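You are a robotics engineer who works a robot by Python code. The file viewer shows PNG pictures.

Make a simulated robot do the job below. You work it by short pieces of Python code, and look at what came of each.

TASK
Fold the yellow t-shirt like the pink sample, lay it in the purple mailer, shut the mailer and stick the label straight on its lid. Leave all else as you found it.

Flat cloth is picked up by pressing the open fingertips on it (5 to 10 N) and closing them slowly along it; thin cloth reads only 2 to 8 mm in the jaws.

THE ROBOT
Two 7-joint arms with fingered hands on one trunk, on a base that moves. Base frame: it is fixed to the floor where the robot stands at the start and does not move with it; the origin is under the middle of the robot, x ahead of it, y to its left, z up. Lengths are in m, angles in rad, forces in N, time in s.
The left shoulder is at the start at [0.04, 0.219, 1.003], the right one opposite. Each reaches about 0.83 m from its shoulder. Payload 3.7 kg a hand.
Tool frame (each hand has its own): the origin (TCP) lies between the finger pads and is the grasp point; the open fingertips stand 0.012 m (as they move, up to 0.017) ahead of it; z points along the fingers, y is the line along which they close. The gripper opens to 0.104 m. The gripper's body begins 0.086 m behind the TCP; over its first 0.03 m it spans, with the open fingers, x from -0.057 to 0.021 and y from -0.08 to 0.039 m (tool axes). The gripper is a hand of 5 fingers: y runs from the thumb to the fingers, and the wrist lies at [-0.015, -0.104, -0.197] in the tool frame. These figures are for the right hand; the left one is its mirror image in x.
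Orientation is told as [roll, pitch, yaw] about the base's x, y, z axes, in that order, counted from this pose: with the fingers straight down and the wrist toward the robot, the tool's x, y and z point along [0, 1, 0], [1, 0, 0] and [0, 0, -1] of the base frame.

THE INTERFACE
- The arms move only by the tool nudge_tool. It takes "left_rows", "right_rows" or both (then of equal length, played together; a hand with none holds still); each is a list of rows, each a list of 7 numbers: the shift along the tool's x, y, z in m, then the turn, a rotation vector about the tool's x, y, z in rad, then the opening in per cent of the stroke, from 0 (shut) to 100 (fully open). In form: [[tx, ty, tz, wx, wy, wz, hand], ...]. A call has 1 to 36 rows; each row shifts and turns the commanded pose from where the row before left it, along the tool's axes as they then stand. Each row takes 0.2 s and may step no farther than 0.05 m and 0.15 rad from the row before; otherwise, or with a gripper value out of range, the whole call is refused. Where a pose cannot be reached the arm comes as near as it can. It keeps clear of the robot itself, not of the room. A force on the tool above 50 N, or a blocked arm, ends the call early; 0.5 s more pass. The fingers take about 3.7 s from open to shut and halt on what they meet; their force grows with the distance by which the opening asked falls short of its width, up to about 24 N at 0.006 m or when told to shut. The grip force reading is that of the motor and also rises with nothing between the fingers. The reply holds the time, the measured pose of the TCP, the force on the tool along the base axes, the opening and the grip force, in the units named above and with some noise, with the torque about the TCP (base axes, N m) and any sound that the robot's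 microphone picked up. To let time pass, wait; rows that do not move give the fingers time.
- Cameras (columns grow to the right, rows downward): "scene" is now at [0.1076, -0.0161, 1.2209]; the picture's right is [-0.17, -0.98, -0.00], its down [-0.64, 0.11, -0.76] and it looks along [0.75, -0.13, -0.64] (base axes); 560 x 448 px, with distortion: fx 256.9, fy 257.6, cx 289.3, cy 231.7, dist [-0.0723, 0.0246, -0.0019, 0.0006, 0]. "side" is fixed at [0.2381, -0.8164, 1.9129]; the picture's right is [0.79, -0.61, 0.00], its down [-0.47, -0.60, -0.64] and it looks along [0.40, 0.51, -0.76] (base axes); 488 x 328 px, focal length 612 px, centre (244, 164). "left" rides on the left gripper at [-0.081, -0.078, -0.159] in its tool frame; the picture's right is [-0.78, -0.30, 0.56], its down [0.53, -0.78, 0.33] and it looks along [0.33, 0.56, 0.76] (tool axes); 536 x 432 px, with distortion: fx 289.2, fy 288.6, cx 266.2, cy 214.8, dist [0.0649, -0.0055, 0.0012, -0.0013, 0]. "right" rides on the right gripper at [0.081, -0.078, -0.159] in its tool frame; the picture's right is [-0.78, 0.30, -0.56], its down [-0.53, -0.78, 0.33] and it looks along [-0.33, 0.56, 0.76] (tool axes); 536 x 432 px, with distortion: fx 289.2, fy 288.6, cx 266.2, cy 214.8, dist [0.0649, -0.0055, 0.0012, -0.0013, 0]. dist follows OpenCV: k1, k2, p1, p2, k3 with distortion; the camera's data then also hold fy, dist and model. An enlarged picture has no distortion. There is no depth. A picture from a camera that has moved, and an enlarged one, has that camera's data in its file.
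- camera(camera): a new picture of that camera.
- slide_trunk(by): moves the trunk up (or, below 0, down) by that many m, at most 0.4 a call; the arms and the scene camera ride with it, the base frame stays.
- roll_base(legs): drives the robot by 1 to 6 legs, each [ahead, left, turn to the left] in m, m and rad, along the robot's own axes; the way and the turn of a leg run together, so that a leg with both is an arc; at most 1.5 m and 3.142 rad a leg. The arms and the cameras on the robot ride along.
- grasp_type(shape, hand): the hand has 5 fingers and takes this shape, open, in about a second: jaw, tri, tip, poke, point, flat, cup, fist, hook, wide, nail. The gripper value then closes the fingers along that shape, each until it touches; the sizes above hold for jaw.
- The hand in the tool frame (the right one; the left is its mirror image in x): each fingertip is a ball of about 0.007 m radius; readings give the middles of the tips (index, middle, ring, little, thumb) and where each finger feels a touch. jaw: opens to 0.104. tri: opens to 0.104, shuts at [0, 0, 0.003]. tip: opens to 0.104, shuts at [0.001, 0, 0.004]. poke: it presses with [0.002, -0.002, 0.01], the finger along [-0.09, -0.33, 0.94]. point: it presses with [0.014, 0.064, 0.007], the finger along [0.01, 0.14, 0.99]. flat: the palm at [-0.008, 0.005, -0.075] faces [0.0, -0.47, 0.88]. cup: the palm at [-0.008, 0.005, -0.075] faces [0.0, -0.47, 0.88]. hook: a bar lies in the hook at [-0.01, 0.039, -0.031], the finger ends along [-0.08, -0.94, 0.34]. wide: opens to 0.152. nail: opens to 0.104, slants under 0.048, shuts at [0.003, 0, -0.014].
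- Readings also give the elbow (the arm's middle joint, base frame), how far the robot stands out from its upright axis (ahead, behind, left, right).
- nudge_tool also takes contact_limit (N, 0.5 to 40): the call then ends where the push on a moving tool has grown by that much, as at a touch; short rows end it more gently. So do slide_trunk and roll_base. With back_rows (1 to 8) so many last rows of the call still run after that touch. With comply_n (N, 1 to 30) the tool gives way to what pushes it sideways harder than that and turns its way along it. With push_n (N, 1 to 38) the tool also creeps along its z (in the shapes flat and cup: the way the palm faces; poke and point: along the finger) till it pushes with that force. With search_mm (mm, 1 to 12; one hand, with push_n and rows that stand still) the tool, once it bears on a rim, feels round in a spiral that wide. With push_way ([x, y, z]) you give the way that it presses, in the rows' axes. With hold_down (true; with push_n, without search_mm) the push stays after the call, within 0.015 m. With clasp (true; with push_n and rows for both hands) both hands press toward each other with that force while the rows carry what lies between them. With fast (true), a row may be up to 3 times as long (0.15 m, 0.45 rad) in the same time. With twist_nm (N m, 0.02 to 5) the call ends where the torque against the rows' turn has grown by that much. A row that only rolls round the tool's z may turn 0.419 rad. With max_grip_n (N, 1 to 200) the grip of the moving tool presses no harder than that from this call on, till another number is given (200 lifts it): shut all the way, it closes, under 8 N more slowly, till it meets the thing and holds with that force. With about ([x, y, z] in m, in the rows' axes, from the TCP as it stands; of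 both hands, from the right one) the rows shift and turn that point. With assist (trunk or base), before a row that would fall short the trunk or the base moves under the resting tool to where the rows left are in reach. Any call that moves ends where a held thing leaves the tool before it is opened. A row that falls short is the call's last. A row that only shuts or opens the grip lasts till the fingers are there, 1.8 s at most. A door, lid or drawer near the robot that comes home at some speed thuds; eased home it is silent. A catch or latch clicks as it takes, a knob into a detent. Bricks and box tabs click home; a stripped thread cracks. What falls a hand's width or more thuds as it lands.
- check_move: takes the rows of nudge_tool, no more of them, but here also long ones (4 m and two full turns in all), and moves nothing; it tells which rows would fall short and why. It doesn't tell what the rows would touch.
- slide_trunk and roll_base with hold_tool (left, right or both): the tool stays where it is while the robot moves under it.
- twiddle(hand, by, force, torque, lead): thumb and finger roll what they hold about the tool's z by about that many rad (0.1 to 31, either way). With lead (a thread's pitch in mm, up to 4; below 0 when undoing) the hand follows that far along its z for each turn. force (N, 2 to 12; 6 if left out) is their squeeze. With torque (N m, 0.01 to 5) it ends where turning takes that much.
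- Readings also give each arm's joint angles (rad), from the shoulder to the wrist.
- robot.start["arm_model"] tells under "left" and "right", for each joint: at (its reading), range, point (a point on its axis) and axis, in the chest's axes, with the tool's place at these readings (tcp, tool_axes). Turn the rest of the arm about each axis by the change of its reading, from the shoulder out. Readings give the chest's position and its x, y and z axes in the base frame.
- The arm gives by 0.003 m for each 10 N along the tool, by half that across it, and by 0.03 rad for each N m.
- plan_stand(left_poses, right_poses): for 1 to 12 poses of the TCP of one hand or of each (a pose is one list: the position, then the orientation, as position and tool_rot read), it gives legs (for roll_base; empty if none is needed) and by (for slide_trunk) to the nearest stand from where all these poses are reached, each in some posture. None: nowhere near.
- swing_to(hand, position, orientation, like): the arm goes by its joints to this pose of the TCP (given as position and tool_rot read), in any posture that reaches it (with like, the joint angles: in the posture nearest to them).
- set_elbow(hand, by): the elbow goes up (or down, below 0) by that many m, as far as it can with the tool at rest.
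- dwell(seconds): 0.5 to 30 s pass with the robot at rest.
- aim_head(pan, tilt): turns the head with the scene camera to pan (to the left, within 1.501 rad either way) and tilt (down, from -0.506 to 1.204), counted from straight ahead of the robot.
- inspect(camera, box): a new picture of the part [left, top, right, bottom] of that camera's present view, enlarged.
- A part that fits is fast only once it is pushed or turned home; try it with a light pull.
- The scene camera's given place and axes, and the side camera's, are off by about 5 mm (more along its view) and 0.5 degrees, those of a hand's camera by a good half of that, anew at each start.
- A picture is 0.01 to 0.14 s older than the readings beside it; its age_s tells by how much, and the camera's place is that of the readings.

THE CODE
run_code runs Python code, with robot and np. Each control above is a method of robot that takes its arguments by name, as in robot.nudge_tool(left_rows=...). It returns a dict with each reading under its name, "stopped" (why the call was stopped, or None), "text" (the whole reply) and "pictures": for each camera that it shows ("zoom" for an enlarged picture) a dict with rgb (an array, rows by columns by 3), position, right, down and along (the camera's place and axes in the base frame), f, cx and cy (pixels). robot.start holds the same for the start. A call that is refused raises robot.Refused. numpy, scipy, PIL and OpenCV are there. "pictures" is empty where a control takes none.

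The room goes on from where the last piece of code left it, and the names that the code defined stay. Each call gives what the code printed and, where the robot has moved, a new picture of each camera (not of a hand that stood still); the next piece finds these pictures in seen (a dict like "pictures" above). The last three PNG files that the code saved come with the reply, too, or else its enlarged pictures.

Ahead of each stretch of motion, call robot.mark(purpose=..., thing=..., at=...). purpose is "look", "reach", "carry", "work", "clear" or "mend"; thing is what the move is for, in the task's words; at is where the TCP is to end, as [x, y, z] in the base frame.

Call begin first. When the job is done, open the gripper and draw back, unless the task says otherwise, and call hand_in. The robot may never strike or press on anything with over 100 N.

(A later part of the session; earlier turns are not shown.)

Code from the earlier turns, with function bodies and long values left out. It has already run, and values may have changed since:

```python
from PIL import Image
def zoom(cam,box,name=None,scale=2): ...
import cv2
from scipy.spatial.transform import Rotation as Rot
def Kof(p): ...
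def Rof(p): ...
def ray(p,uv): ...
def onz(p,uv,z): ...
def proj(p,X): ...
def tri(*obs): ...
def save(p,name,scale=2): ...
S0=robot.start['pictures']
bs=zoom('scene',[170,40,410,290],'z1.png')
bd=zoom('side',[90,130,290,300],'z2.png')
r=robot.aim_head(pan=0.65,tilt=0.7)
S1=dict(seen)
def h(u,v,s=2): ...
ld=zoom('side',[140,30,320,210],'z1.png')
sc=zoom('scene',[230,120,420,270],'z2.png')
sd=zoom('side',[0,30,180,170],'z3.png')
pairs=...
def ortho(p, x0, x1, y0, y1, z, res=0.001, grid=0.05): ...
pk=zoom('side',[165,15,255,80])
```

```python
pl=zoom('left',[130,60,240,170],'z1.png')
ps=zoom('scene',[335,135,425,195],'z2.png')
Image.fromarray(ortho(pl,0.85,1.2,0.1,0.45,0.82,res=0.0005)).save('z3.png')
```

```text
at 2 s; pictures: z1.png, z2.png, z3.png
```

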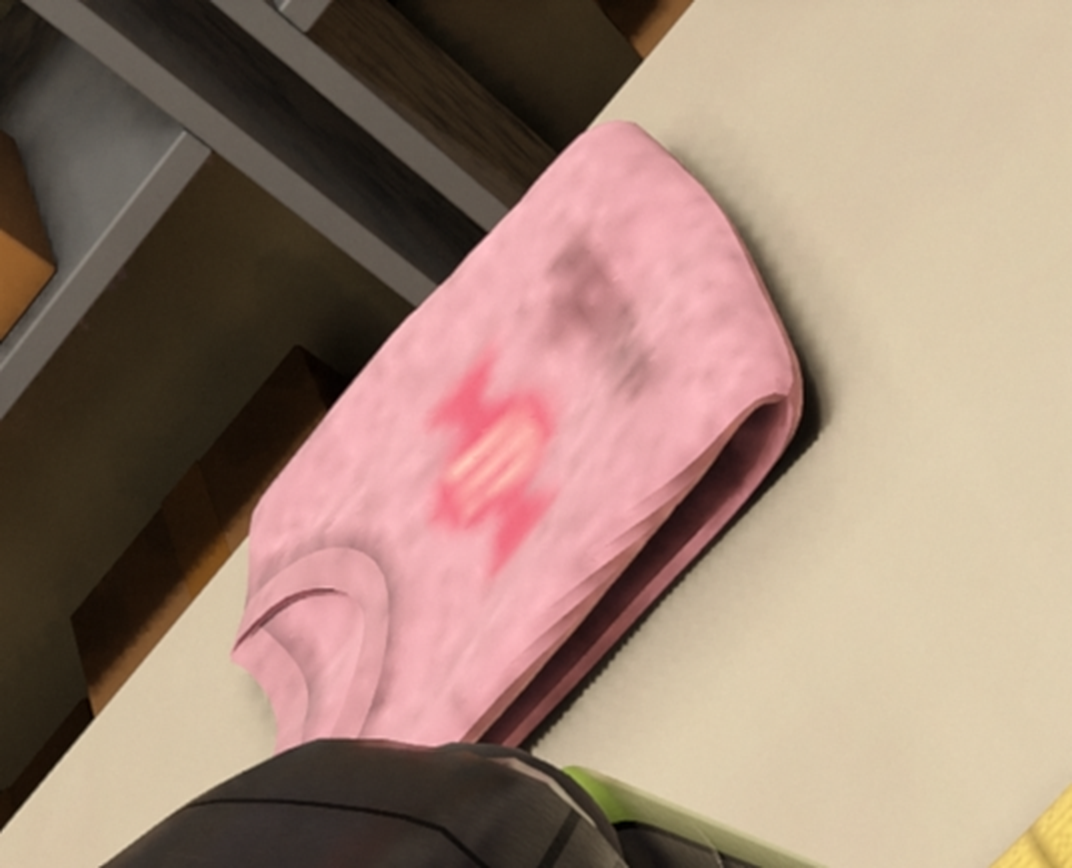

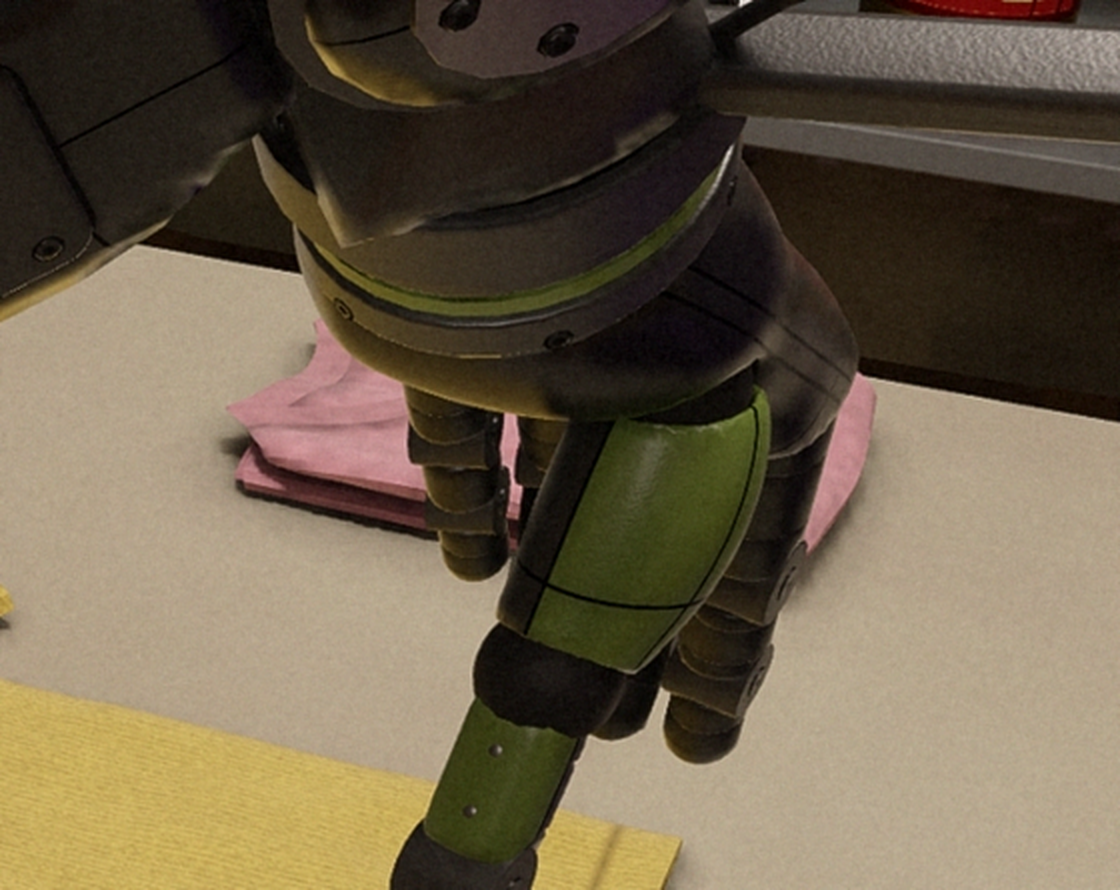

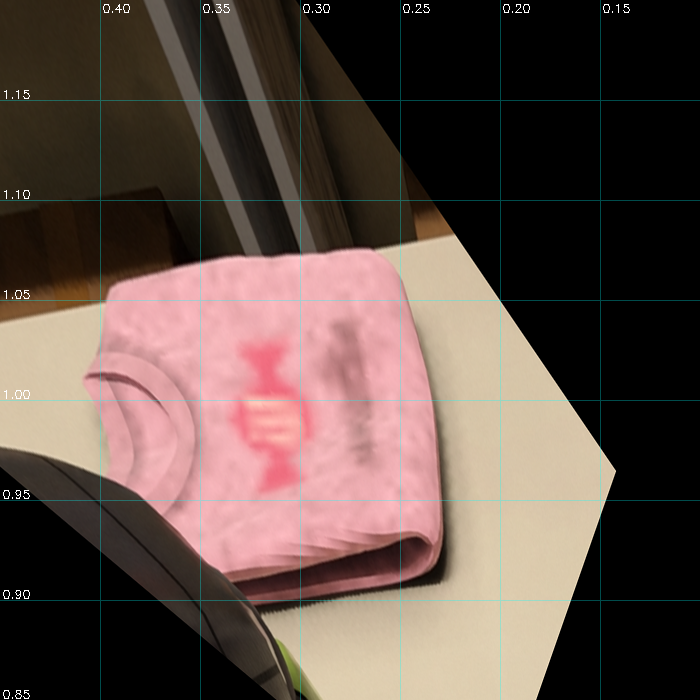

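```python
A=0.175
U=np.array([np.cos(A),np.sin(A),0]); V=np.array([-np.sin(A),np.cos(A),0]); Z=np.array([0,0,1.])
def T(u,v,z): return u*U+v*V+z*Z
def toT(P): P=np.array(P,float); return np.stack([P@U,P@V,P[...,2]],-1)
for k,obs in {'far neck':[(pl,h(232,655)),(pk,(186,68))],'far shoulder':[(pl,h(255,510)),(pk,(253,55))],'far fold corner':[(pl,h(620,122)),(pk,(420,178))],'near neck':[(ps,h(227,408)),(pk,(71,131))],'print':[(pl,h(490,462)),(pk,(240,173))]}.items():
    X,e=tri(*obs); print(k,toT(X),e)
print('near hem corner bottom',toT(onz(ps,h(237,488),0.802)))
print('near edge bottom',toT(onz(pl,h(540,742),0.802)),toT(onz(pl,h(790,455),0.802)))
print('leg foot',toT(onz(S1['scene'],(223,346),0.0)),toT(onz(S0['scene'],(379,356),0.0)))
print('table corner',toT(onz(S1['scene'],(158,212),0.802)),toT(onz(S0['scene'],(0,352),0.802)),toT(onz(S0['scene'],(430,233),0.802)))
AM=robot.start['arm_model']
B0=np.array([[0,1,0],[1,0,0],[0,0,-1.]]).T
def Rtool(rpy): return Rot.from_euler('xyz',rpy).as_matrix()@B0
def rpy_of(R): return Rot.from_matrix(R@B0.T).as_euler('xyz')
def rodr(a,t):
    K=np.array([[0,-a[2],a[1]],[a[2],0,-a[0]],[-a[1],a[0],0]]); return np.eye(3)+np.sin(t)*K+(1-np.cos(t))*K@K
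def fk(hand,q):
    m=AM[hand]; R=np.eye(3); t=np.zeros(3); pts=[]; axs=[]
    for i in range(7):
        a=np.array(m['axis'][i]); a=a/np.linalg.norm(a); p=np.array(m['point'][i])
        pts.append(R@p+t); axs.append(R@a)
        Ri=rodr(a,q[i]-m['at'][i]); t=R@(p-Ri@p)+t; R=R@Ri
    return R@np.array(m['tcp'])+t, R@np.array(m['tool_axes']).T, np.array(pts), np.array(axs)
from scipy.optimize import least_squares
def ik(hand,p,R,q0,w=0.003):
    rg=np.array(AM[hand]['range']); lo,hi=rg[:,0]+0.03,rg[:,1]-0.03
    def f(q):
        P,Rq,_,_=fk(hand,q); return np.r_[P-p,0.2*Rot.from_matrix(Rq@R.T).as_rotvec(),w*(q-q0)]
    s=least_squares(f,np.clip(q0,lo+1e-4,hi-1e-4),bounds=(lo,hi)); e=f(s.x)
    return s.x,np.linalg.norm(e[:3]),np.linalg.norm(e[3:6])/0.2
for u0,v0,zc in [(0.17,0.2,1.0),(0.17,0.2,1.1),(0.2,0.2,1.12),(0.14,0.2,1.08)]:
    print('stand',u0,v0,zc)
    for hand,name,(u,v,z),pit in [('left','near sleeve',(0.51,0.30,0.815),0),('right','near hem',(0.575,0.085,0.815),0),('left','near sleeve end',(0.72,0.30,0.83),0.5),('right','near hem end',(0.65,0.085,0.83),0.5),('left','far sleeve',(0.86,0.29,0.815),0),('right','far hem',(0.80,0.085,0.815),0),('left','far sl end',(0.65,0.29,0.83),-0.6)]:
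        q,e1,e2=ik(hand,np.array([u-u0,v-v0,z-zc]),Rtool([0,pit,0]),np.array(AM['left']['at']) if hand=='left' else np.array([1.42,0.6,0.94,1.63,-0.94,1.68,-0.78])*0+np.array(AM['right']['at']))
        print('  ',name,q.round(2),round(e1,4),round(e2,3),fk(hand,q)[2][3].round(2))
```

```text
far neck [1.0786 0.2275 0.8094] [0.0057, 0.0057]
far shoulder [1.1064 0.2    0.8167] [0.0054, 0.0054]
far fold corner [1.0952 0.0598 0.8131] [0.0069, 0.0069]
near neck [0.99   0.2276 0.8129] [0.0026, 0.0026]
print [1.027  0.1326 0.8167] [0.006, 0.006]
near hem corner bottom [0.9664 0.2169 0.802 ]
near edge bottom [0.9636 0.1663 0.802 ] [0.9672 0.0798 0.802 ]
leg foot [0.4679 0.5917 0.    ] [ 0.4547 -0.6169  0.    ]
table corner [0.4472 0.6347 0.802 ] [0.4408 0.3615 0.802 ] [ 0.4402 -0.5411  0.802 ]
stand 0.17 0.2 1.0
   near sleeve [ 1.29  0.6  -1.23  2.48  0.92 -1.98  1.61] 0.0063 0.033 [ 0.3   0.38 -0.07]
   near hem [-0.94  2.54  0.93  2.34  1.08 -1.13  1.85] 0.0001 0.001 [ 0.26 -0.39  0.15]
   near sleeve end [ 1.38  0.29 -1.02  1.19  1.09 -1.84  0.74] 0.0 0.0 [ 0.34  0.29 -0.05]
   near hem end [-1.12  2.54  1.12  1.71  1.78 -1.2   1.03] 0.0153 0.081 [ 0.29 -0.38  0.11]
   far sleeve [ 1.38  0.21 -1.09  0.97  0.76 -1.3   0.67] 0.0001 0.0 [ 0.35  0.27 -0.05]
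   far hem [-1.12  2.54  0.95  1.65  1.23 -0.72  1.27] 0.0429 0.158 [ 0.29 -0.39  0.11]
   far sl end [ 1.    0.62 -1.26  2.33 -0.06 -1.67  1.31] 0.0001 0.001 [ 0.27  0.39 -0.14]
stand 0.17 0.2 1.1
   near sleeve [ 0.84  0.65 -1.27  2.47  0.39 -1.87  1.44] 0.0001 0.0 [ 0.24  0.4  -0.17]
   near hem [-1.12  2.54  0.73  2.31  0.71 -1.    2.03] 0.0166 0.068 [ 0.29 -0.39  0.1 ]
   near sleeve end [ 1.21  0.31 -1.08  1.2   1.01 -1.67  0.74] 0.0 0.0 [ 0.33  0.3  -0.1 ]
   near hem end [-1.12  2.54  0.84  1.82  1.67 -0.83  1.13] 0.0354 0.152 [ 0.29 -0.39  0.11]
   far sleeve [ 1.23  0.19 -1.14  0.91  0.68 -1.12  0.71] 0.0001 0.0 [ 0.34  0.26 -0.1 ]
   far hem [-1.12  2.54  0.71  1.73  0.96 -0.5   1.58] 0.0825 0.197 [ 0.29 -0.39  0.1 ]
   far sl end [ 0.81  0.64 -1.4   2.19 -0.33 -1.49  1.45] 0.0001 0.001 [ 0.23  0.39 -0.18]
stand 0.2 0.2 1.12
   near sleeve [ 0.81  0.63 -1.37  2.48  0.31 -1.9   1.5 ] 0.0078 0.028 [ 0.24  0.39 -0.18]
   near hem [-1.12  2.54  0.65  2.39  0.6  -0.99  2.13] 0.0241 0.097 [ 0.29 -0.39  0.1 ]
   near sleeve end [ 1.14  0.37 -1.09  1.36  1.   -1.67  0.83] 0.0 0.0 [ 0.32  0.32 -0.12]
   near hem end [-1.12  2.54  0.79  1.9   1.6  -0.79  1.22] 0.0334 0.137 [ 0.29 -0.39  0.11]
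   far sleeve [ 1.15  0.27 -1.16  1.11  0.63 -1.17  0.81] 0.0001 0.0 [ 0.33  0.29 -0.12]
   far hem [-1.12  2.54  0.67  1.8   0.87 -0.51  1.69] 0.0784 0.182 [ 0.29 -0.39  0.1 ]
   far sl end [ 0.77  0.65 -1.48  2.23 -0.42 -1.54  1.5 ] 0.0001 0.001 [ 0.22  0.4  -0.19]
stand 0.14 0.2 1.08
   near sleeve [ 0.92  0.64 -1.21  2.4   0.5  -1.84  1.39] 0.0 0.0 [ 0.25  0.4  -0.15]
   near hem [-1.12  2.54  0.81  2.23  0.81 -1.    1.91] 0.0113 0.047 [ 0.29 -0.39  0.11]
   near sleeve end [ 1.29  0.23 -1.06  1.    1.   -1.66  0.64] 0.0001 0.0 [ 0.34  0.28 -0.08]
   near hem end [-1.12  2.54  0.88  1.74  1.72 -0.86  1.04] 0.0393 0.176 [ 0.29 -0.39  0.11]
   far sleeve [ 1.32  0.08 -1.12  0.64  0.74 -1.05  0.57] 0.0002 0.001 [ 0.35  0.23 -0.07]
   far hem [-1.12  2.54  0.75  1.66  1.04 -0.48  1.48] 0.0888 0.217 [ 0.29 -0.39  0.1 ]
   far sl end [ 0.86  0.63 -1.33  2.13 -0.24 -1.45  1.4 ] 0.0001 0.001 [ 0.25  0.39 -0.17]
at 2 s; pictures: none, as the robot has not moved
```

```python
QN=np.array([1.0,0.65,-1.2,2.1,0.5,-1.7,1.2])
for u0,v0,zc in [(0.15,0.2,1.08),(0.16,0.2,1.1)]:
    print('stand',u0,v0,zc)
    for hand,name,(u,v,z),pit in [('left','near sleeve',(0.515,0.295,0.815),0),('left','near sleeve above',(0.515,0.295,0.87),0),('right','near hem',(0.58,0.085,0.815),0),('left','near sleeve mid',(0.61,0.295,0.91),0.35),('left','near sleeve end',(0.72,0.295,0.83),0.7),('right','near hem end',(0.64,0.085,0.83),0.7),('left','far sleeve',(0.855,0.29,0.815),0),('right','far hem',(0.79,0.085,0.815),0),('left','far sl end',(0.65,0.29,0.83),-0.7),('right','far hem end',(0.73,0.085,0.83),-0.7)]:
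        q,e1,e2=ik(hand,np.array([u-u0,v-v0,z-zc]),Rtool([0,pit,0]),QN)
        pts=fk(hand,q)[2]+[u0,v0,zc]
        print('  ',name,q.round(2),round(e1,4),round(e2,3),pts[3].round(2),pts[5].round(2))
qr0=np.array(AM['right']['at'])
for tgt in [(0.42,-0.13,-0.12),(0.42,-0.2,-0.1),(0.42,-0.115,-0.17)]:
    q1,e1,e2=ik('right',np.array(tgt),Rtool([0,0,0]),QN); print(tgt,q1.round(2),e1,e2)
    print(np.array([np.r_[fk('right',qr0+(q1-qr0)*s)[0],fk('right',qr0+(q1-qr0)*s)[2][3]] for s in np.linspace(0,1,7)]).round(3))
r=robot.plan_stand(left_poses=[list(T(0.855,0.29,0.815))+[0,0,A],list(T(0.515,0.295,0.815))+[0,0,A]],right_poses=[list(T(0.79,0.085,0.815))+[0,0,A],list(T(0.58,0.085,0.815))+[0,0,A]]); print(r['text'])
r=robot.plan_stand(left_poses=[list(T(0.97,0.40,0.815))+[0,0,A]],right_poses=[list(T(0.97,0.0,0.815))+[0,0,A]]); print(r['text'])
```

```text
stand 0.15 0.2 1.08
   near sleeve [ 0.91  0.62 -1.21  2.41  0.48 -1.87  1.4 ] 0.0 0.0 [0.41 0.59 0.92] [0.41 0.31 1.01]
   near sleeve above [ 1.07  0.59 -1.14  2.44  0.7  -1.98  1.44] 0.0 0.0 [0.43 0.58 0.96] [0.41 0.31 1.07]
   near hem [ 0.96  0.69 -1.15  2.22  0.56 -1.68  1.26] 0.0 0.0 [ 0.4  -0.21  0.94] [0.48 0.07 1.01]
   near sleeve mid [ 1.22  0.45 -0.95  1.81  1.05 -1.95  1.07] 0.0 0.0 [0.47 0.54 0.99] [0.58 0.31 1.13]
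   near sleeve end [ 1.32  0.07 -0.94  0.67  0.96 -1.78  0.47] 0.0002 0.001 [0.5  0.43 1.01] [0.77 0.31 1.05]
   near hem end [ 1.15  0.35 -0.96  1.32  1.09 -1.92  0.77] 0.0001 0.0 [ 0.47 -0.11  0.97] [0.69 0.07 1.05]
   far sleeve [ 1.27  0.14 -1.09  0.81  0.69 -1.12  0.64] 0.0002 0.001 [0.49 0.45 1.  ] [0.75 0.31 1.01]
   far hem [ 1.17  0.39 -1.11  1.31  0.67 -1.29  0.82] 0.0001 0.0 [ 0.47 -0.12  0.97] [0.69 0.07 1.01]
   far sl end [ 0.86  0.64 -1.43  2.15 -0.4  -1.47  1.49] 0.0 0.0 [0.39 0.59 0.91] [0.44 0.31 0.91]
   far hem end [ 0.91  0.65 -1.32  1.92 -0.3  -1.21  1.48] 0.0 0.0 [ 0.4  -0.2   0.92] [0.52 0.07 0.91]
stand 0.16 0.2 1.1
   near sleeve [ 0.86  0.63 -1.26  2.42  0.41 -1.85  1.41] 0.0 0.0 [0.41 0.59 0.93] [0.41 0.31 1.01]
   near sleeve above [ 0.99  0.59 -1.16  2.47  0.6  -1.98  1.43] 0.0 0.0 [0.43 0.58 0.96] [0.41 0.31 1.07]
   near hem [ 0.91  0.7  -1.19  2.24  0.5  -1.65  1.28] 0.0 0.0 [ 0.41 -0.21  0.95] [0.48 0.07 1.01]
   near sleeve mid [ 1.18  0.47 -0.97  1.86  1.03 -1.93  1.1 ] 0.0 0.0 [0.47 0.55 1.  ] [0.58 0.31 1.13]
   near sleeve end [ 1.26  0.11 -0.95  0.77  0.96 -1.77  0.52] 0.0002 0.001 [0.5  0.44 1.02] [0.77 0.31 1.05]
   near hem end [ 1.11  0.37 -0.97  1.36  1.09 -1.89  0.8 ] 0.0 0.0 [ 0.47 -0.12  0.98] [0.69 0.07 1.05]
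   far sleeve [ 1.23  0.17 -1.11  0.87  0.67 -1.11  0.68] 0.0002 0.001 [0.5  0.46 1.  ] [0.75 0.31 1.01]
   far hem [ 1.13  0.41 -1.13  1.35  0.64 -1.27  0.85] 0.0001 0.0 [ 0.47 -0.13  0.98] [0.69 0.07 1.01]
   far sl end [ 0.83  0.65 -1.47  2.14 -0.46 -1.47  1.53] 0.0 0.0 [0.4  0.59 0.92] [0.44 0.3  0.91]
   far hem end [ 0.87  0.66 -1.36  1.91 -0.36 -1.21  1.52] 0.0 0.0 [ 0.4  -0.2   0.94] [0.52 0.07 0.91]
(0.42, -0.13, -0.12) [ 1.25  0.65 -0.91  2.26  0.96 -1.97  1.23] 2.8316133597144213e-05 0.00010211248221426415
[[ 0.396 -0.292 -0.066  0.06  -0.484  0.173]
 [ 0.386 -0.336 -0.085  0.039 -0.52   0.102]
 [ 0.384 -0.341 -0.117  0.05  -0.535  0.026]
 [ 0.393 -0.31  -0.144  0.091 -0.529 -0.039]
 [ 0.407 -0.256 -0.155  0.154 -0.503 -0.081]
 [ 0.418 -0.192 -0.146  0.226 -0.458 -0.091]
 [ 0.42  -0.13  -0.12   0.292 -0.398 -0.069]]
(0.42, -0.2, -0.1) [ 1.25  0.9  -0.8   2.28  1.1  -1.86  1.09] 3.323608485185733e-05 0.0001468978246750611
[[ 0.396 -0.292 -0.066  0.06  -0.484  0.173]
 [ 0.386 -0.334 -0.075  0.036 -0.515  0.114]
 [ 0.381 -0.346 -0.096  0.039 -0.532  0.05 ]
 [ 0.387 -0.33  -0.116  0.068 -0.535 -0.007]
 [ 0.399 -0.294 -0.125  0.118 -0.523 -0.047]
 [ 0.411 -0.248 -0.12   0.18  -0.496 -0.063]
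 [ 0.42  -0.2   -0.1    0.242 -0.457 -0.051]]
(0.42, -0.115, -0.17) [ 1.15  0.64 -1.    2.28  0.81 -1.9   1.26] 2.064102294720725e-05 7.39660072051337e-05
[[ 0.396 -0.292 -0.066  0.06  -0.484  0.173]
 [ 0.386 -0.339 -0.095  0.041 -0.52   0.101]
 [ 0.384 -0.343 -0.137  0.051 -0.535  0.023]
 [ 0.392 -0.31  -0.174  0.09  -0.529 -0.045]
 [ 0.406 -0.252 -0.193  0.15  -0.501 -0.092]
 [ 0.417 -0.183 -0.19   0.22  -0.455 -0.11 ]
 [ 0.42  -0.115 -0.17   0.285 -0.393 -0.098]]
legs: [[0.225, 0.225, 0.0]]
by: -0.2
legs: [[0.375, 0.225, 0.0]]
by: 0.1
at 2 s; pictures: scene, side
```

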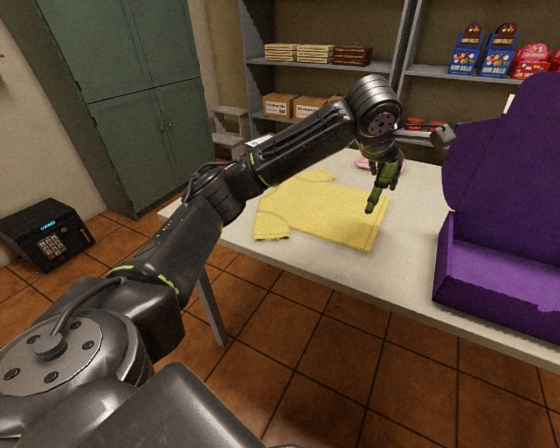

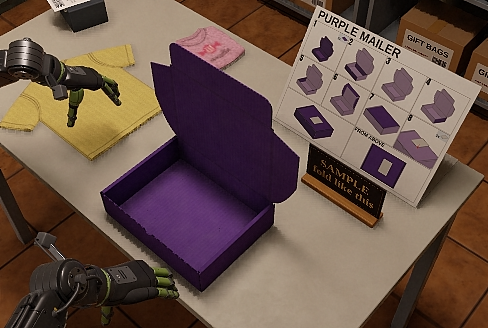

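```python
ST={}
def upd(r,show=True):
    global ST
    ST=r
    if show:
        s='t=%.1f stopped=%s'%(r['clock'],r['stopped'])
        for hd in ('left','right'):
            if hd+'_position' in r:
                s+='\n %s T=%s rot=%s F=%s w=%.4f g=%.1f'%(hd,toT(r[hd+'_position']).round(4),np.array(r[hd+'_tool_rot']),r[hd+'_wrist_force'],r[hd+'_gripper_width'],r[hd+'_grasp_force'])
        known=('clock','left_','right_','trunk travel','robot x','stands out','chest ','head pan')
        ex=[l for l in r['text'].split('\n') if not l.startswith(known) or 'touch' in l or 'mean' in l]
        print(s); 
        if ex: print('  |',' | '.join(ex))
    return r
robot.mark(purpose='reach',thing='yellow t-shirt',at=list(T(0.58,0.09,0.98)))
upd(robot.slide_trunk(by=0.1))
ch=np.array(ST['chest position'])
q1,_,_=ik('right',np.array([0.42,-0.13,-0.13]),Rtool([0,0,0]),QN)
upd(robot.swing_to(hand='right',position=list(ch+[0.42,-0.13,-0.13]),orientation=[0,0,0],like=list(q1)))
print(ST['right_joint angles'],ST['right_elbow'],ST['stands out'])
if ST['stopped'] is None:
    upd(robot.roll_base(legs=[[0.1403,0.2330,0.174]]))
    print(ST['robot x, y, heading'],ST['chest position'])
    upd(robot.aim_head(pan=0.1,tilt=0.85),False)
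```

```text
t=3.4 stopped=None
 left T=[0.5988 0.0754 1.0259] rot=[ 0.003 -0.004  0.003] F=[-0.4, -0.2, -0.2] w=0.1036 g=0.0
 right T=[ 0.3405 -0.3578  1.0341] rot=[0.007 0.004 0.003] F=[-0.2, 0.0, 0.0] w=0.1036 g=0.0
t=7.2 stopped=None
 left T=[0.5987 0.0758 1.0267] rot=[ 0.003 -0.004  0.003] F=[-0.1, -0.2, 0.1] w=0.1036 g=0.0
 right T=[ 0.3923 -0.2018  0.9718] rot=[0.    0.004 0.002] F=[-0.1, 0.0, 0.0] w=0.1036 g=0.1
[1.358, 0.721, -1.059, 2.276, 1.014, -1.855, 1.307] [0.2861, -0.4151, 1.0591] [0.65, 0.38, 0.47, 0.49]
t=9.6 stopped=None
 left T=[0.7335 0.3969 1.0262] rot=[ 0.002 -0.003  0.176] F=[-0.4, 0.0, -0.2] w=0.1036 g=0.0
 right T=[0.5785 0.0877 0.9716] rot=[-0.002  0.003  0.174] F=[-0.2, 0.2, 0.1] w=0.1036 g=0.1
[0.115, 0.2419, 0.168] [0.1188, 0.2434, 1.1014]
at 11 s; pictures: scene, right, left, side
```

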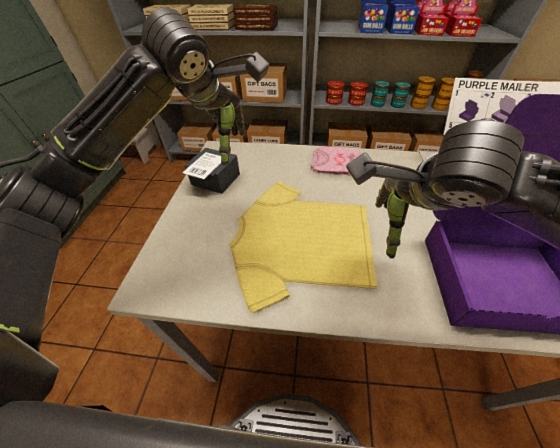

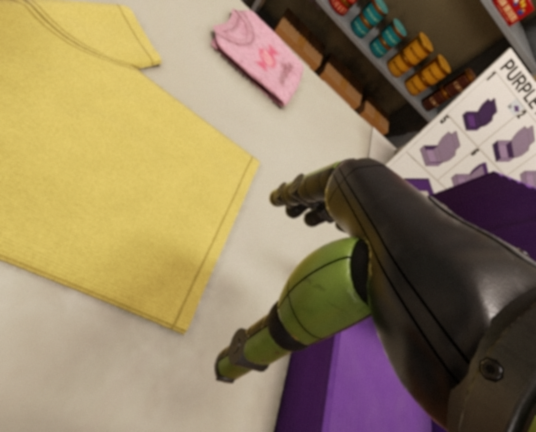

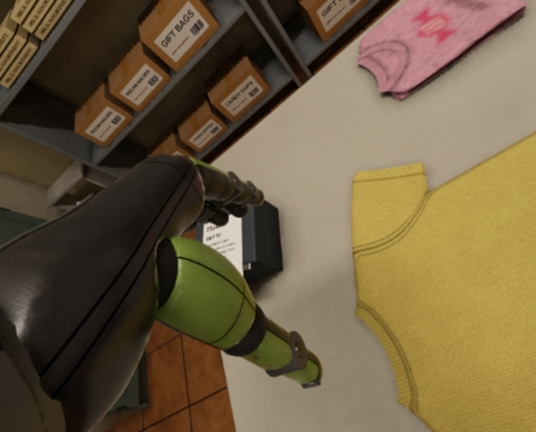

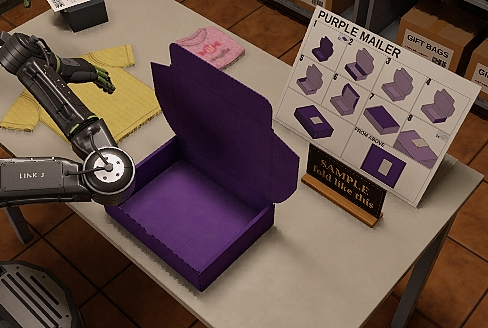

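```python
S2=dict(seen)
def orthoT(p,u0,u1,v0,v1,z,res=0.001,grid=0.05):
    us=np.arange(u1,u0,-res); vs=np.arange(v1,v0,-res)
    X,Y=np.meshgrid(us,vs,indexing='ij')
    P=X.ravel()[:,None]*U+Y.ravel()[:,None]*V+z*Z
    uv=proj(p,P).astype(np.float32).reshape(X.shape+(2,))
    im=cv2.remap(np.ascontiguousarray(p['rgb']),uv[...,0],uv[...,1],cv2.INTER_CUBIC)
    if grid:
        ov=im.copy()
        for x in np.arange(np.ceil(u0/grid-1e-6)*grid,u1,grid):
            i=int(round((u1-x)/res)); cv2.line(ov,(0,i),(im.shape[1],i),(0,200,255),1)
            for q in (im,ov): cv2.putText(q,'%.2f'%x,(2,i-2),0,0.4,(0,0,255),1)
        for y in np.arange(np.ceil(v0/grid-1e-6)*grid,v1,grid):
            j=int(round((v1-y)/res)); cv2.line(ov,(j,0),(j,im.shape[0]),(0,200,255),1)
            for q in (im,ov): cv2.putText(q,'%.2f'%y,(j+2,12),0,0.4,(0,0,255),1)
        im=cv2.addWeighted(im,0.6,ov,0.4,0)
    return im
sc2=zoom('scene',[215,165,395,320])
ims=[orthoT(p,0.43,0.93,0.02,0.46,0.804,res=0.0008) for p in (sc2,S2['right'],S2['left'])]
Image.fromarray(np.hstack(ims)).save('z1.png')
lb=zoom('scene',[165,130,255,205],'z2.png')
pl2=zoom('left',[340,0,536,130])
ps2=zoom('scene',[300,130,390,190])
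pr2=zoom('right',[195,0,325,115])
Image.fromarray(np.hstack([orthoT(p,0.92,1.15,0.0,0.27,0.815,res=0.0005) for p in (pl2,ps2,pr2)])).save('z3.png')
```

```text
at 11 s; pictures: z1.png, z2.png, z3.png
```

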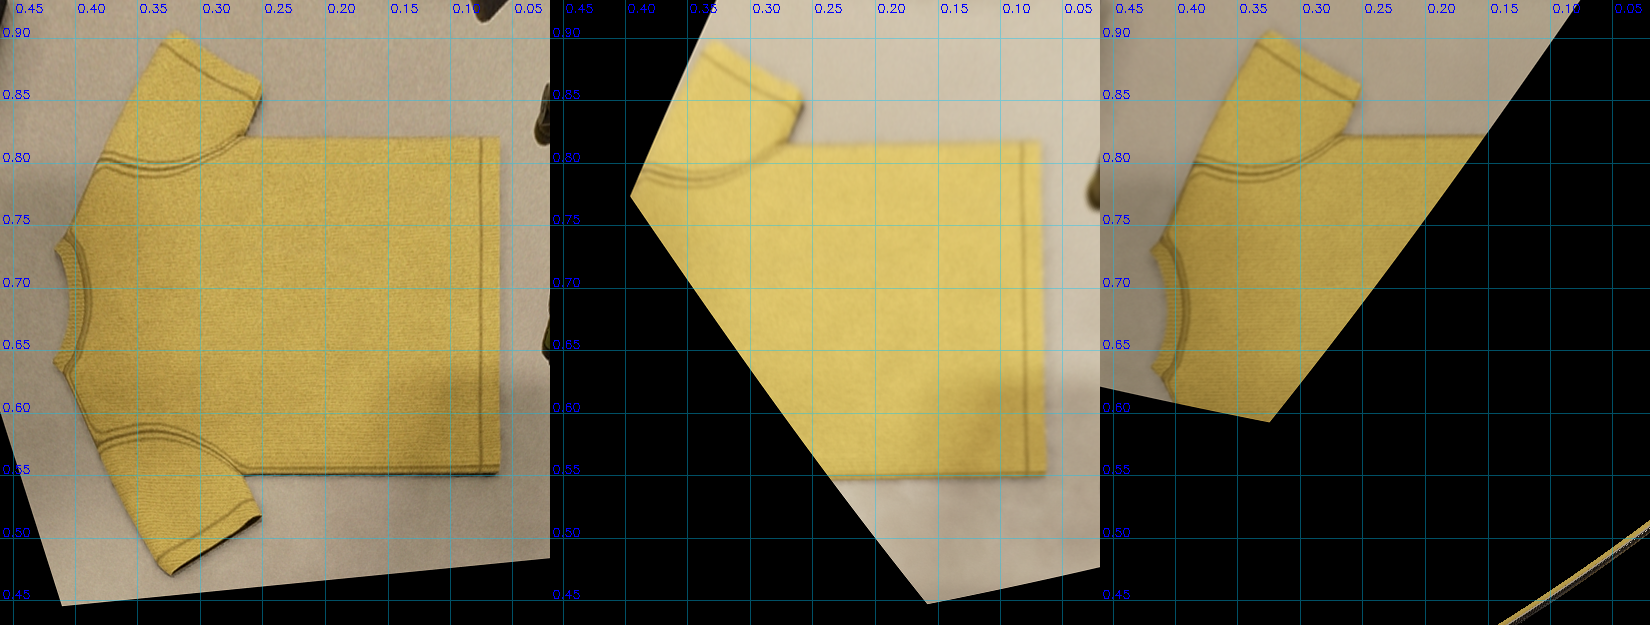

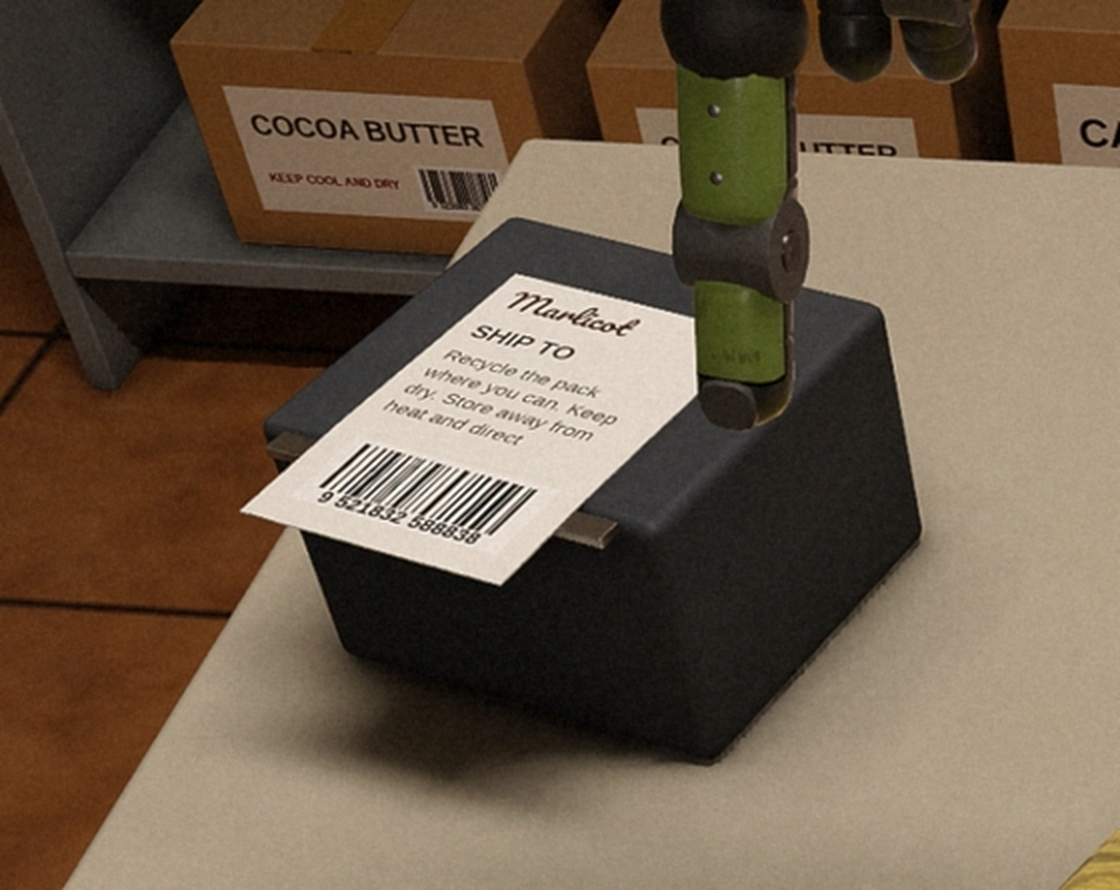

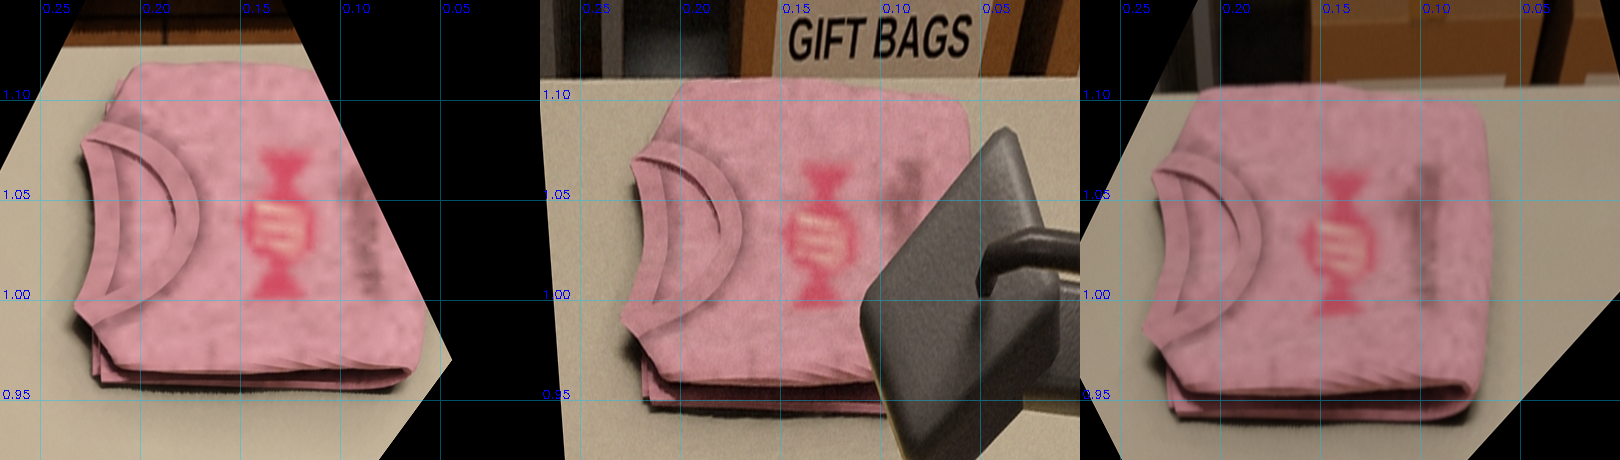

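```python
from scipy.spatial.transform import Slerp, RotationSpline
from scipy.interpolate import PchipInterpolator, CubicSpline
RA=Rot.from_euler('z',A).as_matrix()
def RT(roll=0,pitch=0,yaw=0): return Rtool([roll,pitch,yaw])   # tool axes in the table frame
GR={'left':100.,'right':100.}
def cur(hand):
    return toT(ST[hand+'_position']), RA.T@Rtool(ST[hand+'_tool_rot'])
def rows_from(hand,poses,start=None):
    p,R=cur(hand) if start is None else start
    rows=[]
    for P,Rn,g in poses:
        P=np.array(P,float)
        rows.append([float(x) for x in np.r_[R.T@(P-p),Rot.from_matrix(R.T@Rn).as_rotvec(),np.clip(g,0,100)]]); p,R=P,Rn
    return rows
def path(hand,wps,n,ease=True,ts=None,start=None):
    # wps: list of (pos,R,grip) in table frame; smooth path from the present pose
    p,R=cur(hand) if start is None else start
    Ps=[p];Rs=[R];Gs=[GR[hand]]
    for P,Rn,g in wps:
        Ps.append(Ps[-1] if P is None else np.array(P,float)); Rs.append(Rs[-1] if Rn is None else Rn); Gs.append(Gs[-1] if g is None else g)
    Ps=np.array(Ps)
    if ts is None:
        d=[max(np.linalg.norm(Ps[i+1]-Ps[i]),0.25*Rot.from_matrix(Rs[i].T@Rs[i+1]).magnitude(),1e-4) for i in range(len(Ps)-1)]
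        ts=np.r_[0,np.cumsum(d)]/np.sum(d)
    else: ts=np.r_[0,ts]
    s=np.arange(1,n+1)/n
    if ease: s=0.4*s+0.6*(0.5-0.5*np.cos(np.pi*s))
    s=np.clip(s,0,1); ts[-1]=1.0
    Pi=PchipInterpolator(ts,Ps)(s); Ri=Slerp(ts,Rot.from_matrix(np.array(Rs)))(s).as_matrix(); Gi=np.interp(s,ts,Gs)
    return [(Pi[i],Ri[i],Gi[i]) for i in range(n)]
def play(L=None,R=None,check=False,show=True,**kw):
    a={}
    if L is not None: a['left_rows']=rows_from('left',L)
    if R is not None: a['right_rows']=rows_from('right',R)
    if check:
        r=robot.check_move(**a); print(r['text']); return r
    r=robot.nudge_tool(**a,**kw)
    if L is not None: GR['left']=float(L[-1][2])
    if R is not None: GR['right']=float(R[-1][2])
    return upd(r,show)
def mark(purpose,thing,P): robot.mark(purpose=purpose,thing=thing,at=[float(x) for x in T(*P)])
L=path('left',[((0.53,0.32,0.875),RT(),36),((0.506,0.318,0.835),RT(),34)],16)
R=path('right',[((0.581,0.088,0.835),RT(),34)],16)
play(L,R,check=True)
mark('reach','yellow t-shirt',(0.506,0.318,0.835))
play(L,R)
print(ST['left_fingertips'],ST['right_fingertips'],toT(ST['left_elbow']),toT(ST['right_elbow']))
```

```text
every row is in reach
left fingertips at the last pose, as now bent (base frame): [[0.5, 0.405, 0.833], [0.498, 0.422, 0.832], [0.496, 0.439, 0.836], [0.491, 0.453, 0.855], [0.384, 0.391, 0.834]]
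right fingertips at the last pose, as now bent (base frame): [[0.613, 0.204, 0.832], [0.617, 0.187, 0.831], [0.62, 0.171, 0.835], [0.621, 0.156, 0.854], [0.499, 0.178, 0.833]]
t=15.2 stopped=None
 left T=[0.5054 0.3181 0.8361] rot=[ 0.    -0.005  0.175] F=[0.1, -0.1, 0.0] w=0.0347 g=0.0
 right T=[0.5805 0.0879 0.8355] rot=[0.003 0.003 0.173] F=[0.0, 0.1, 0.2] w=0.0360 g=0.0
  | left joints allow a turn about the tool's z of: [4.712, -1.047] | right joints allow a turn about the tool's z of: [1.571, -4.189]
[[-0.0061, 0.0244, 0.004], [0.011, 0.0253, 0.0048], [0.0268, 0.026, 0.0], [0.0434, 0.0283, -0.0115], [-0.0001, -0.026, 0.0023]] [[0.0061, 0.0246, 0.0032], [-0.0108, 0.0248, 0.0032], [-0.0272, 0.0261, 0.0001], [-0.0419, 0.0274, -0.0122], [-0.0004, -0.0261, 0.0028]] [0.4264 0.6202 0.9789] [ 0.4115 -0.2117  1.001 ]
at 15 s; pictures: scene, right, left, side
```

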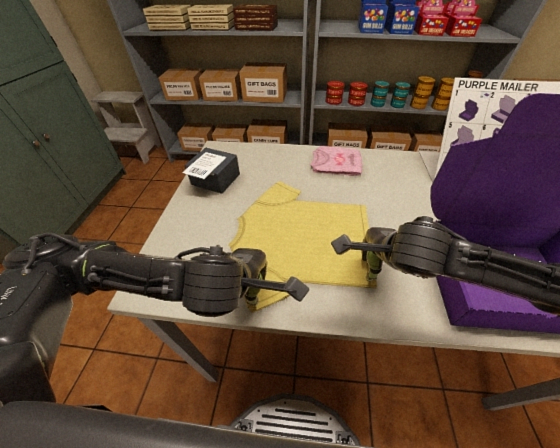

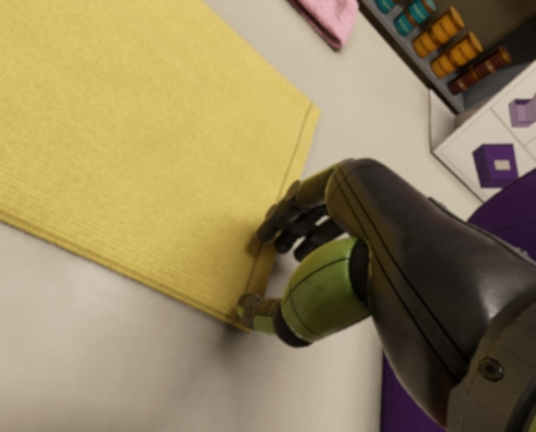

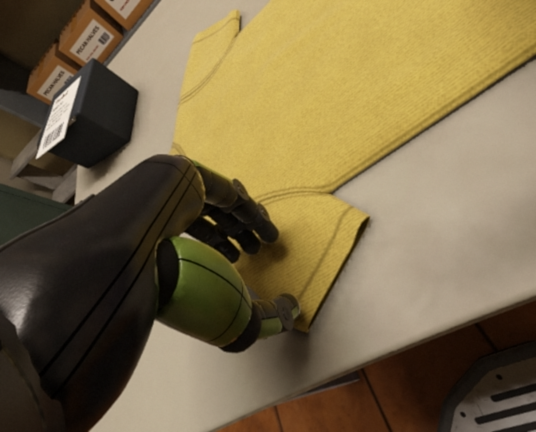

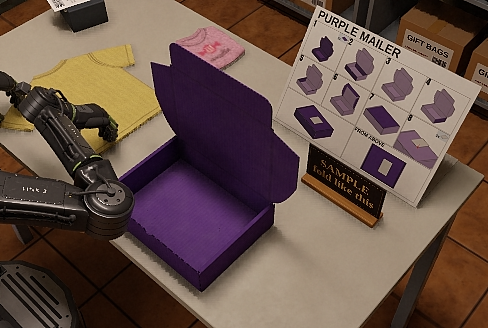

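```python
S3=dict(seen)
def tips(hand):
    p,R=cur(hand); return p+np.array(ST[hand+'_fingertips'])@R.T
def fromT(P): P=np.array(P,float); return P[...,0:1]*U+P[...,1:2]*V+P[...,2:3]*Z
def overlay(p,pts,name=None,scale=2,col=(255,0,0),im=None,r=4):
    if im is None: im=cv2.resize(p['rgb'],None,fx=scale,fy=scale,interpolation=cv2.INTER_CUBIC)
    for uv in proj(p,fromT(np.array(pts).reshape(-1,3))):
        cv2.circle(im,(int((uv[0]+.5)*scale),int((uv[1]+.5)*scale)),r,col,-1)
    if name: Image.fromarray(im).save(name)
    return im
for hand,box,nm in (('right',[190,190,370,360],'z1.png'),('left',[200,170,390,350],'z2.png')):
    p=zoom(hand,box); t=tips(hand); d=t.copy(); d[:,2]=0.804
    im=overlay(p,t); overlay(p,d,nm,im=im,col=(0,0,255))
print(toT(onz(S3['right'],(251,333),0.803)),toT(onz(S3['right'],(0,222),0.803)),toT(onz(S3['left'],(307,331),0.803)),toT(onz(S3['left'],(369,216),0.803)))
print(toT(tri((S3['right'],(251,333)),(S2['right'],(184,333)))[0]))
```

```text
[0.5503 0.063  0.803 ] [0.5462 0.2203 0.803 ] [0.4677 0.325  0.803 ] [0.5169 0.2508 0.803 ]
[0.5497 0.065  0.8065]
at 15 s; pictures: z1.png, z2.png
```

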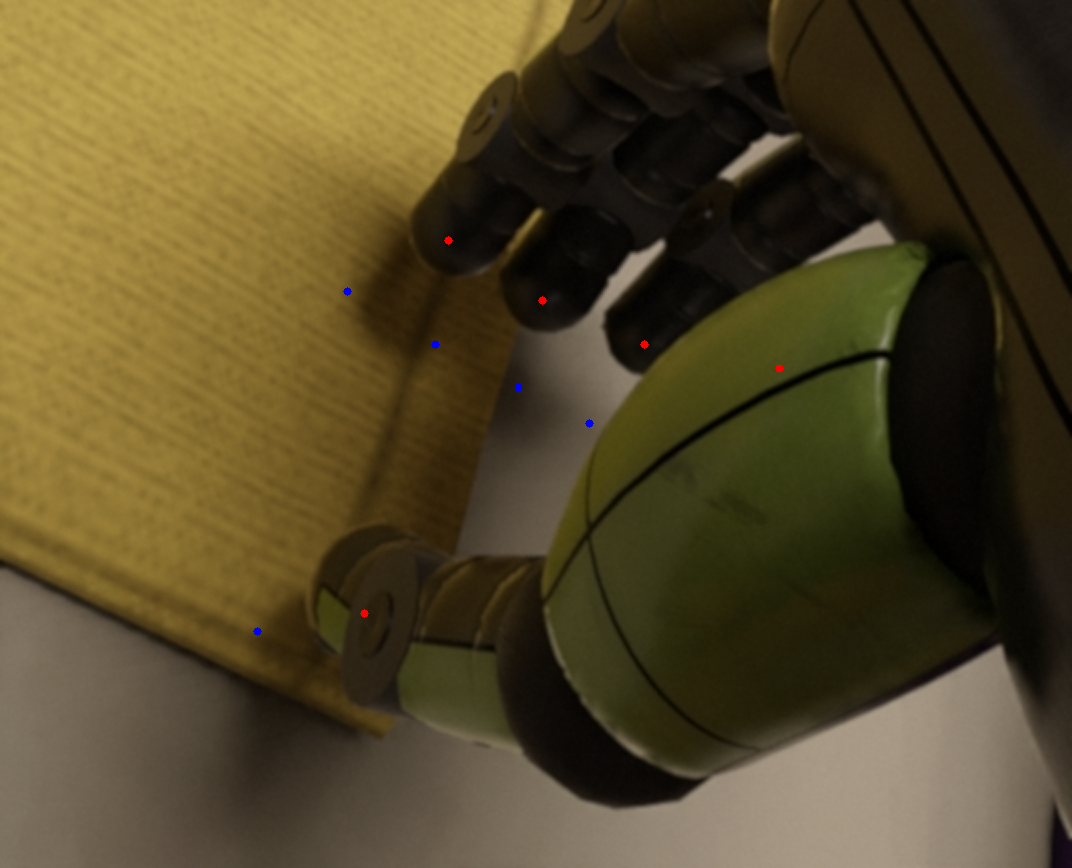

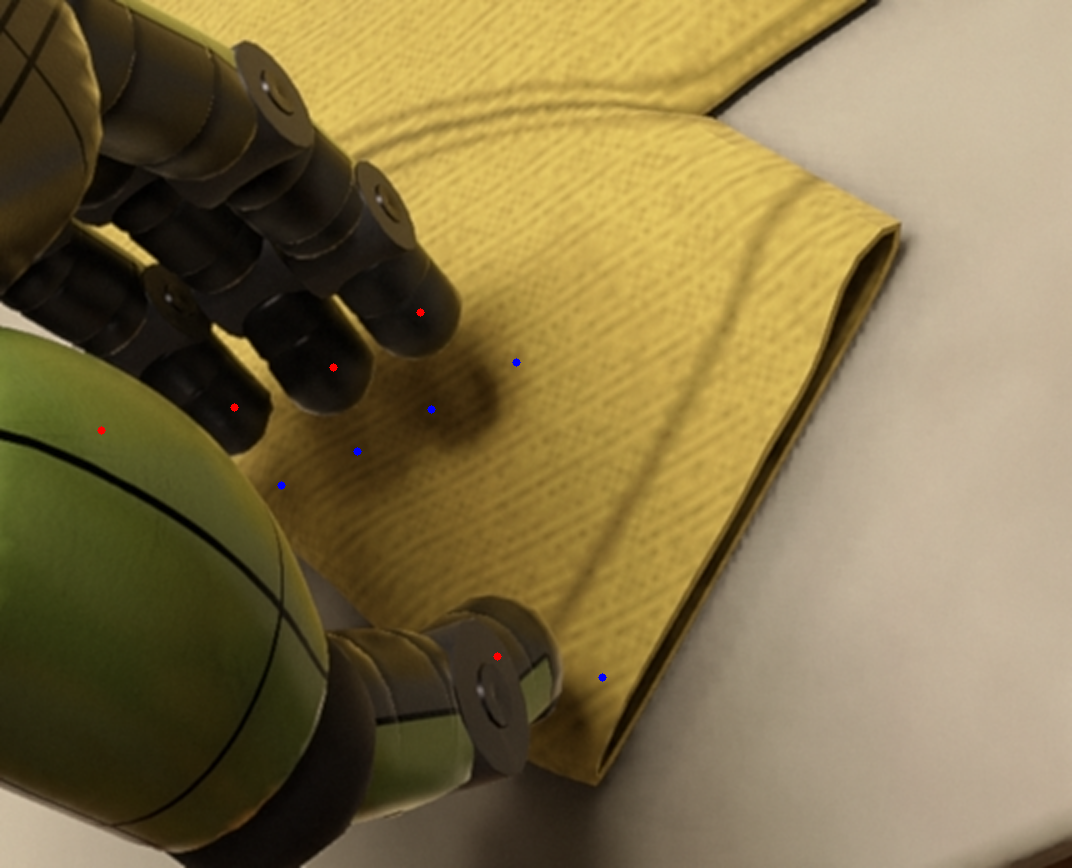

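```python
mark('reach','yellow t-shirt',(0.521,0.318,0.815))
still=lambda g,n:[[0,0,0,0,0,0,g]]*n
upd(robot.nudge_tool(left_rows=still(34,12),right_rows=still(34,12),push_n=6))
print(ST['text'])
```

```text
t=18.1 stopped=None
 left T=[0.5054 0.318  0.8144] rot=[-0.002 -0.004  0.174] F=[0.1, 0.7, 5.9] w=0.0363 g=0.2
 right T=[0.5821 0.0881 0.8138] rot=[ 0.003 -0.004  0.173] F=[0.1, -0.1, 6.3] w=0.0340 g=0.1
  | left_mean force: [0.1, 0.03, 1.57] | right_mean force: [0.12, 0.01, 1.92] | left joints allow a turn about the tool's z of: [4.712, -1.047] | right joints allow a turn about the tool's z of: [1.571, -4.189]
clock: 18.1
left_position: [0.4423, 0.4011, 0.8144]
left_tool_rot: [-0.002, -0.004, 0.174]
left_wrist_force: [0.1, 0.7, 5.9]
left_mean force: [0.1, 0.03, 1.57]
left_wrist_torque: [0.02, -0.06, 0.01]
left_gripper_width: 0.0363
left_grasp_force: 0.2
left_shape: jaw
left_fingertips: [[-0.0061, 0.0244, 0.004], [0.011, 0.0253, 0.0048], [0.0268, 0.026, 0.0], [0.0434, 0.0283, -0.0115], [-0.0001, -0.026, 0.0023]]
left_joint angles: [1.018, 0.688, -1.433, 2.452, 0.464, -1.787, 1.562]
left_elbow: [0.303, 0.686, 0.9679]
right_position: [0.5579, 0.1881, 0.8138]
right_tool_rot: [0.003, -0.004, 0.173]
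right_wrist_force: [0.1, -0.1, 6.3]
right_mean force: [0.12, 0.01, 1.92]
right_wrist_torque: [-0.03, -0.07, -0.01]
right_gripper_width: 0.034
right_grasp_force: 0.1
right_shape: jaw
right_fingertips: [[0.0057, 0.0238, 0.0039], [-0.0108, 0.0237, 0.004], [-0.0272, 0.0261, 0.0001], [-0.0419, 0.0274, -0.0122], [-0.0004, -0.0261, 0.0028]]
right_joint angles: [1.068, 0.784, -1.356, 2.236, 0.565, -1.539, 1.375]
right_elbow: [0.437, -0.1381, 0.99]
left joints allow a turn about the tool's z of: [4.712, -1.047]
right joints allow a turn about the tool's z of: [1.571, -4.189]
trunk travel left (down, up): [-0.339, 0.132]
robot x, y, heading: [0.1151, 0.2419, 0.168]
stands out: [0.49, 0.38, 0.47, 0.5]
chest position: [0.1166, 0.2423, 1.1007]
chest axes: [[0.9851, 0.172, -0.0003], [-0.172, 0.9851, 0.0001], [0.0003, 0.0, 1.0]]
head pan, tilt: [0.099, 0.85]
at 18 s; pictures: scene, right, left, side
```

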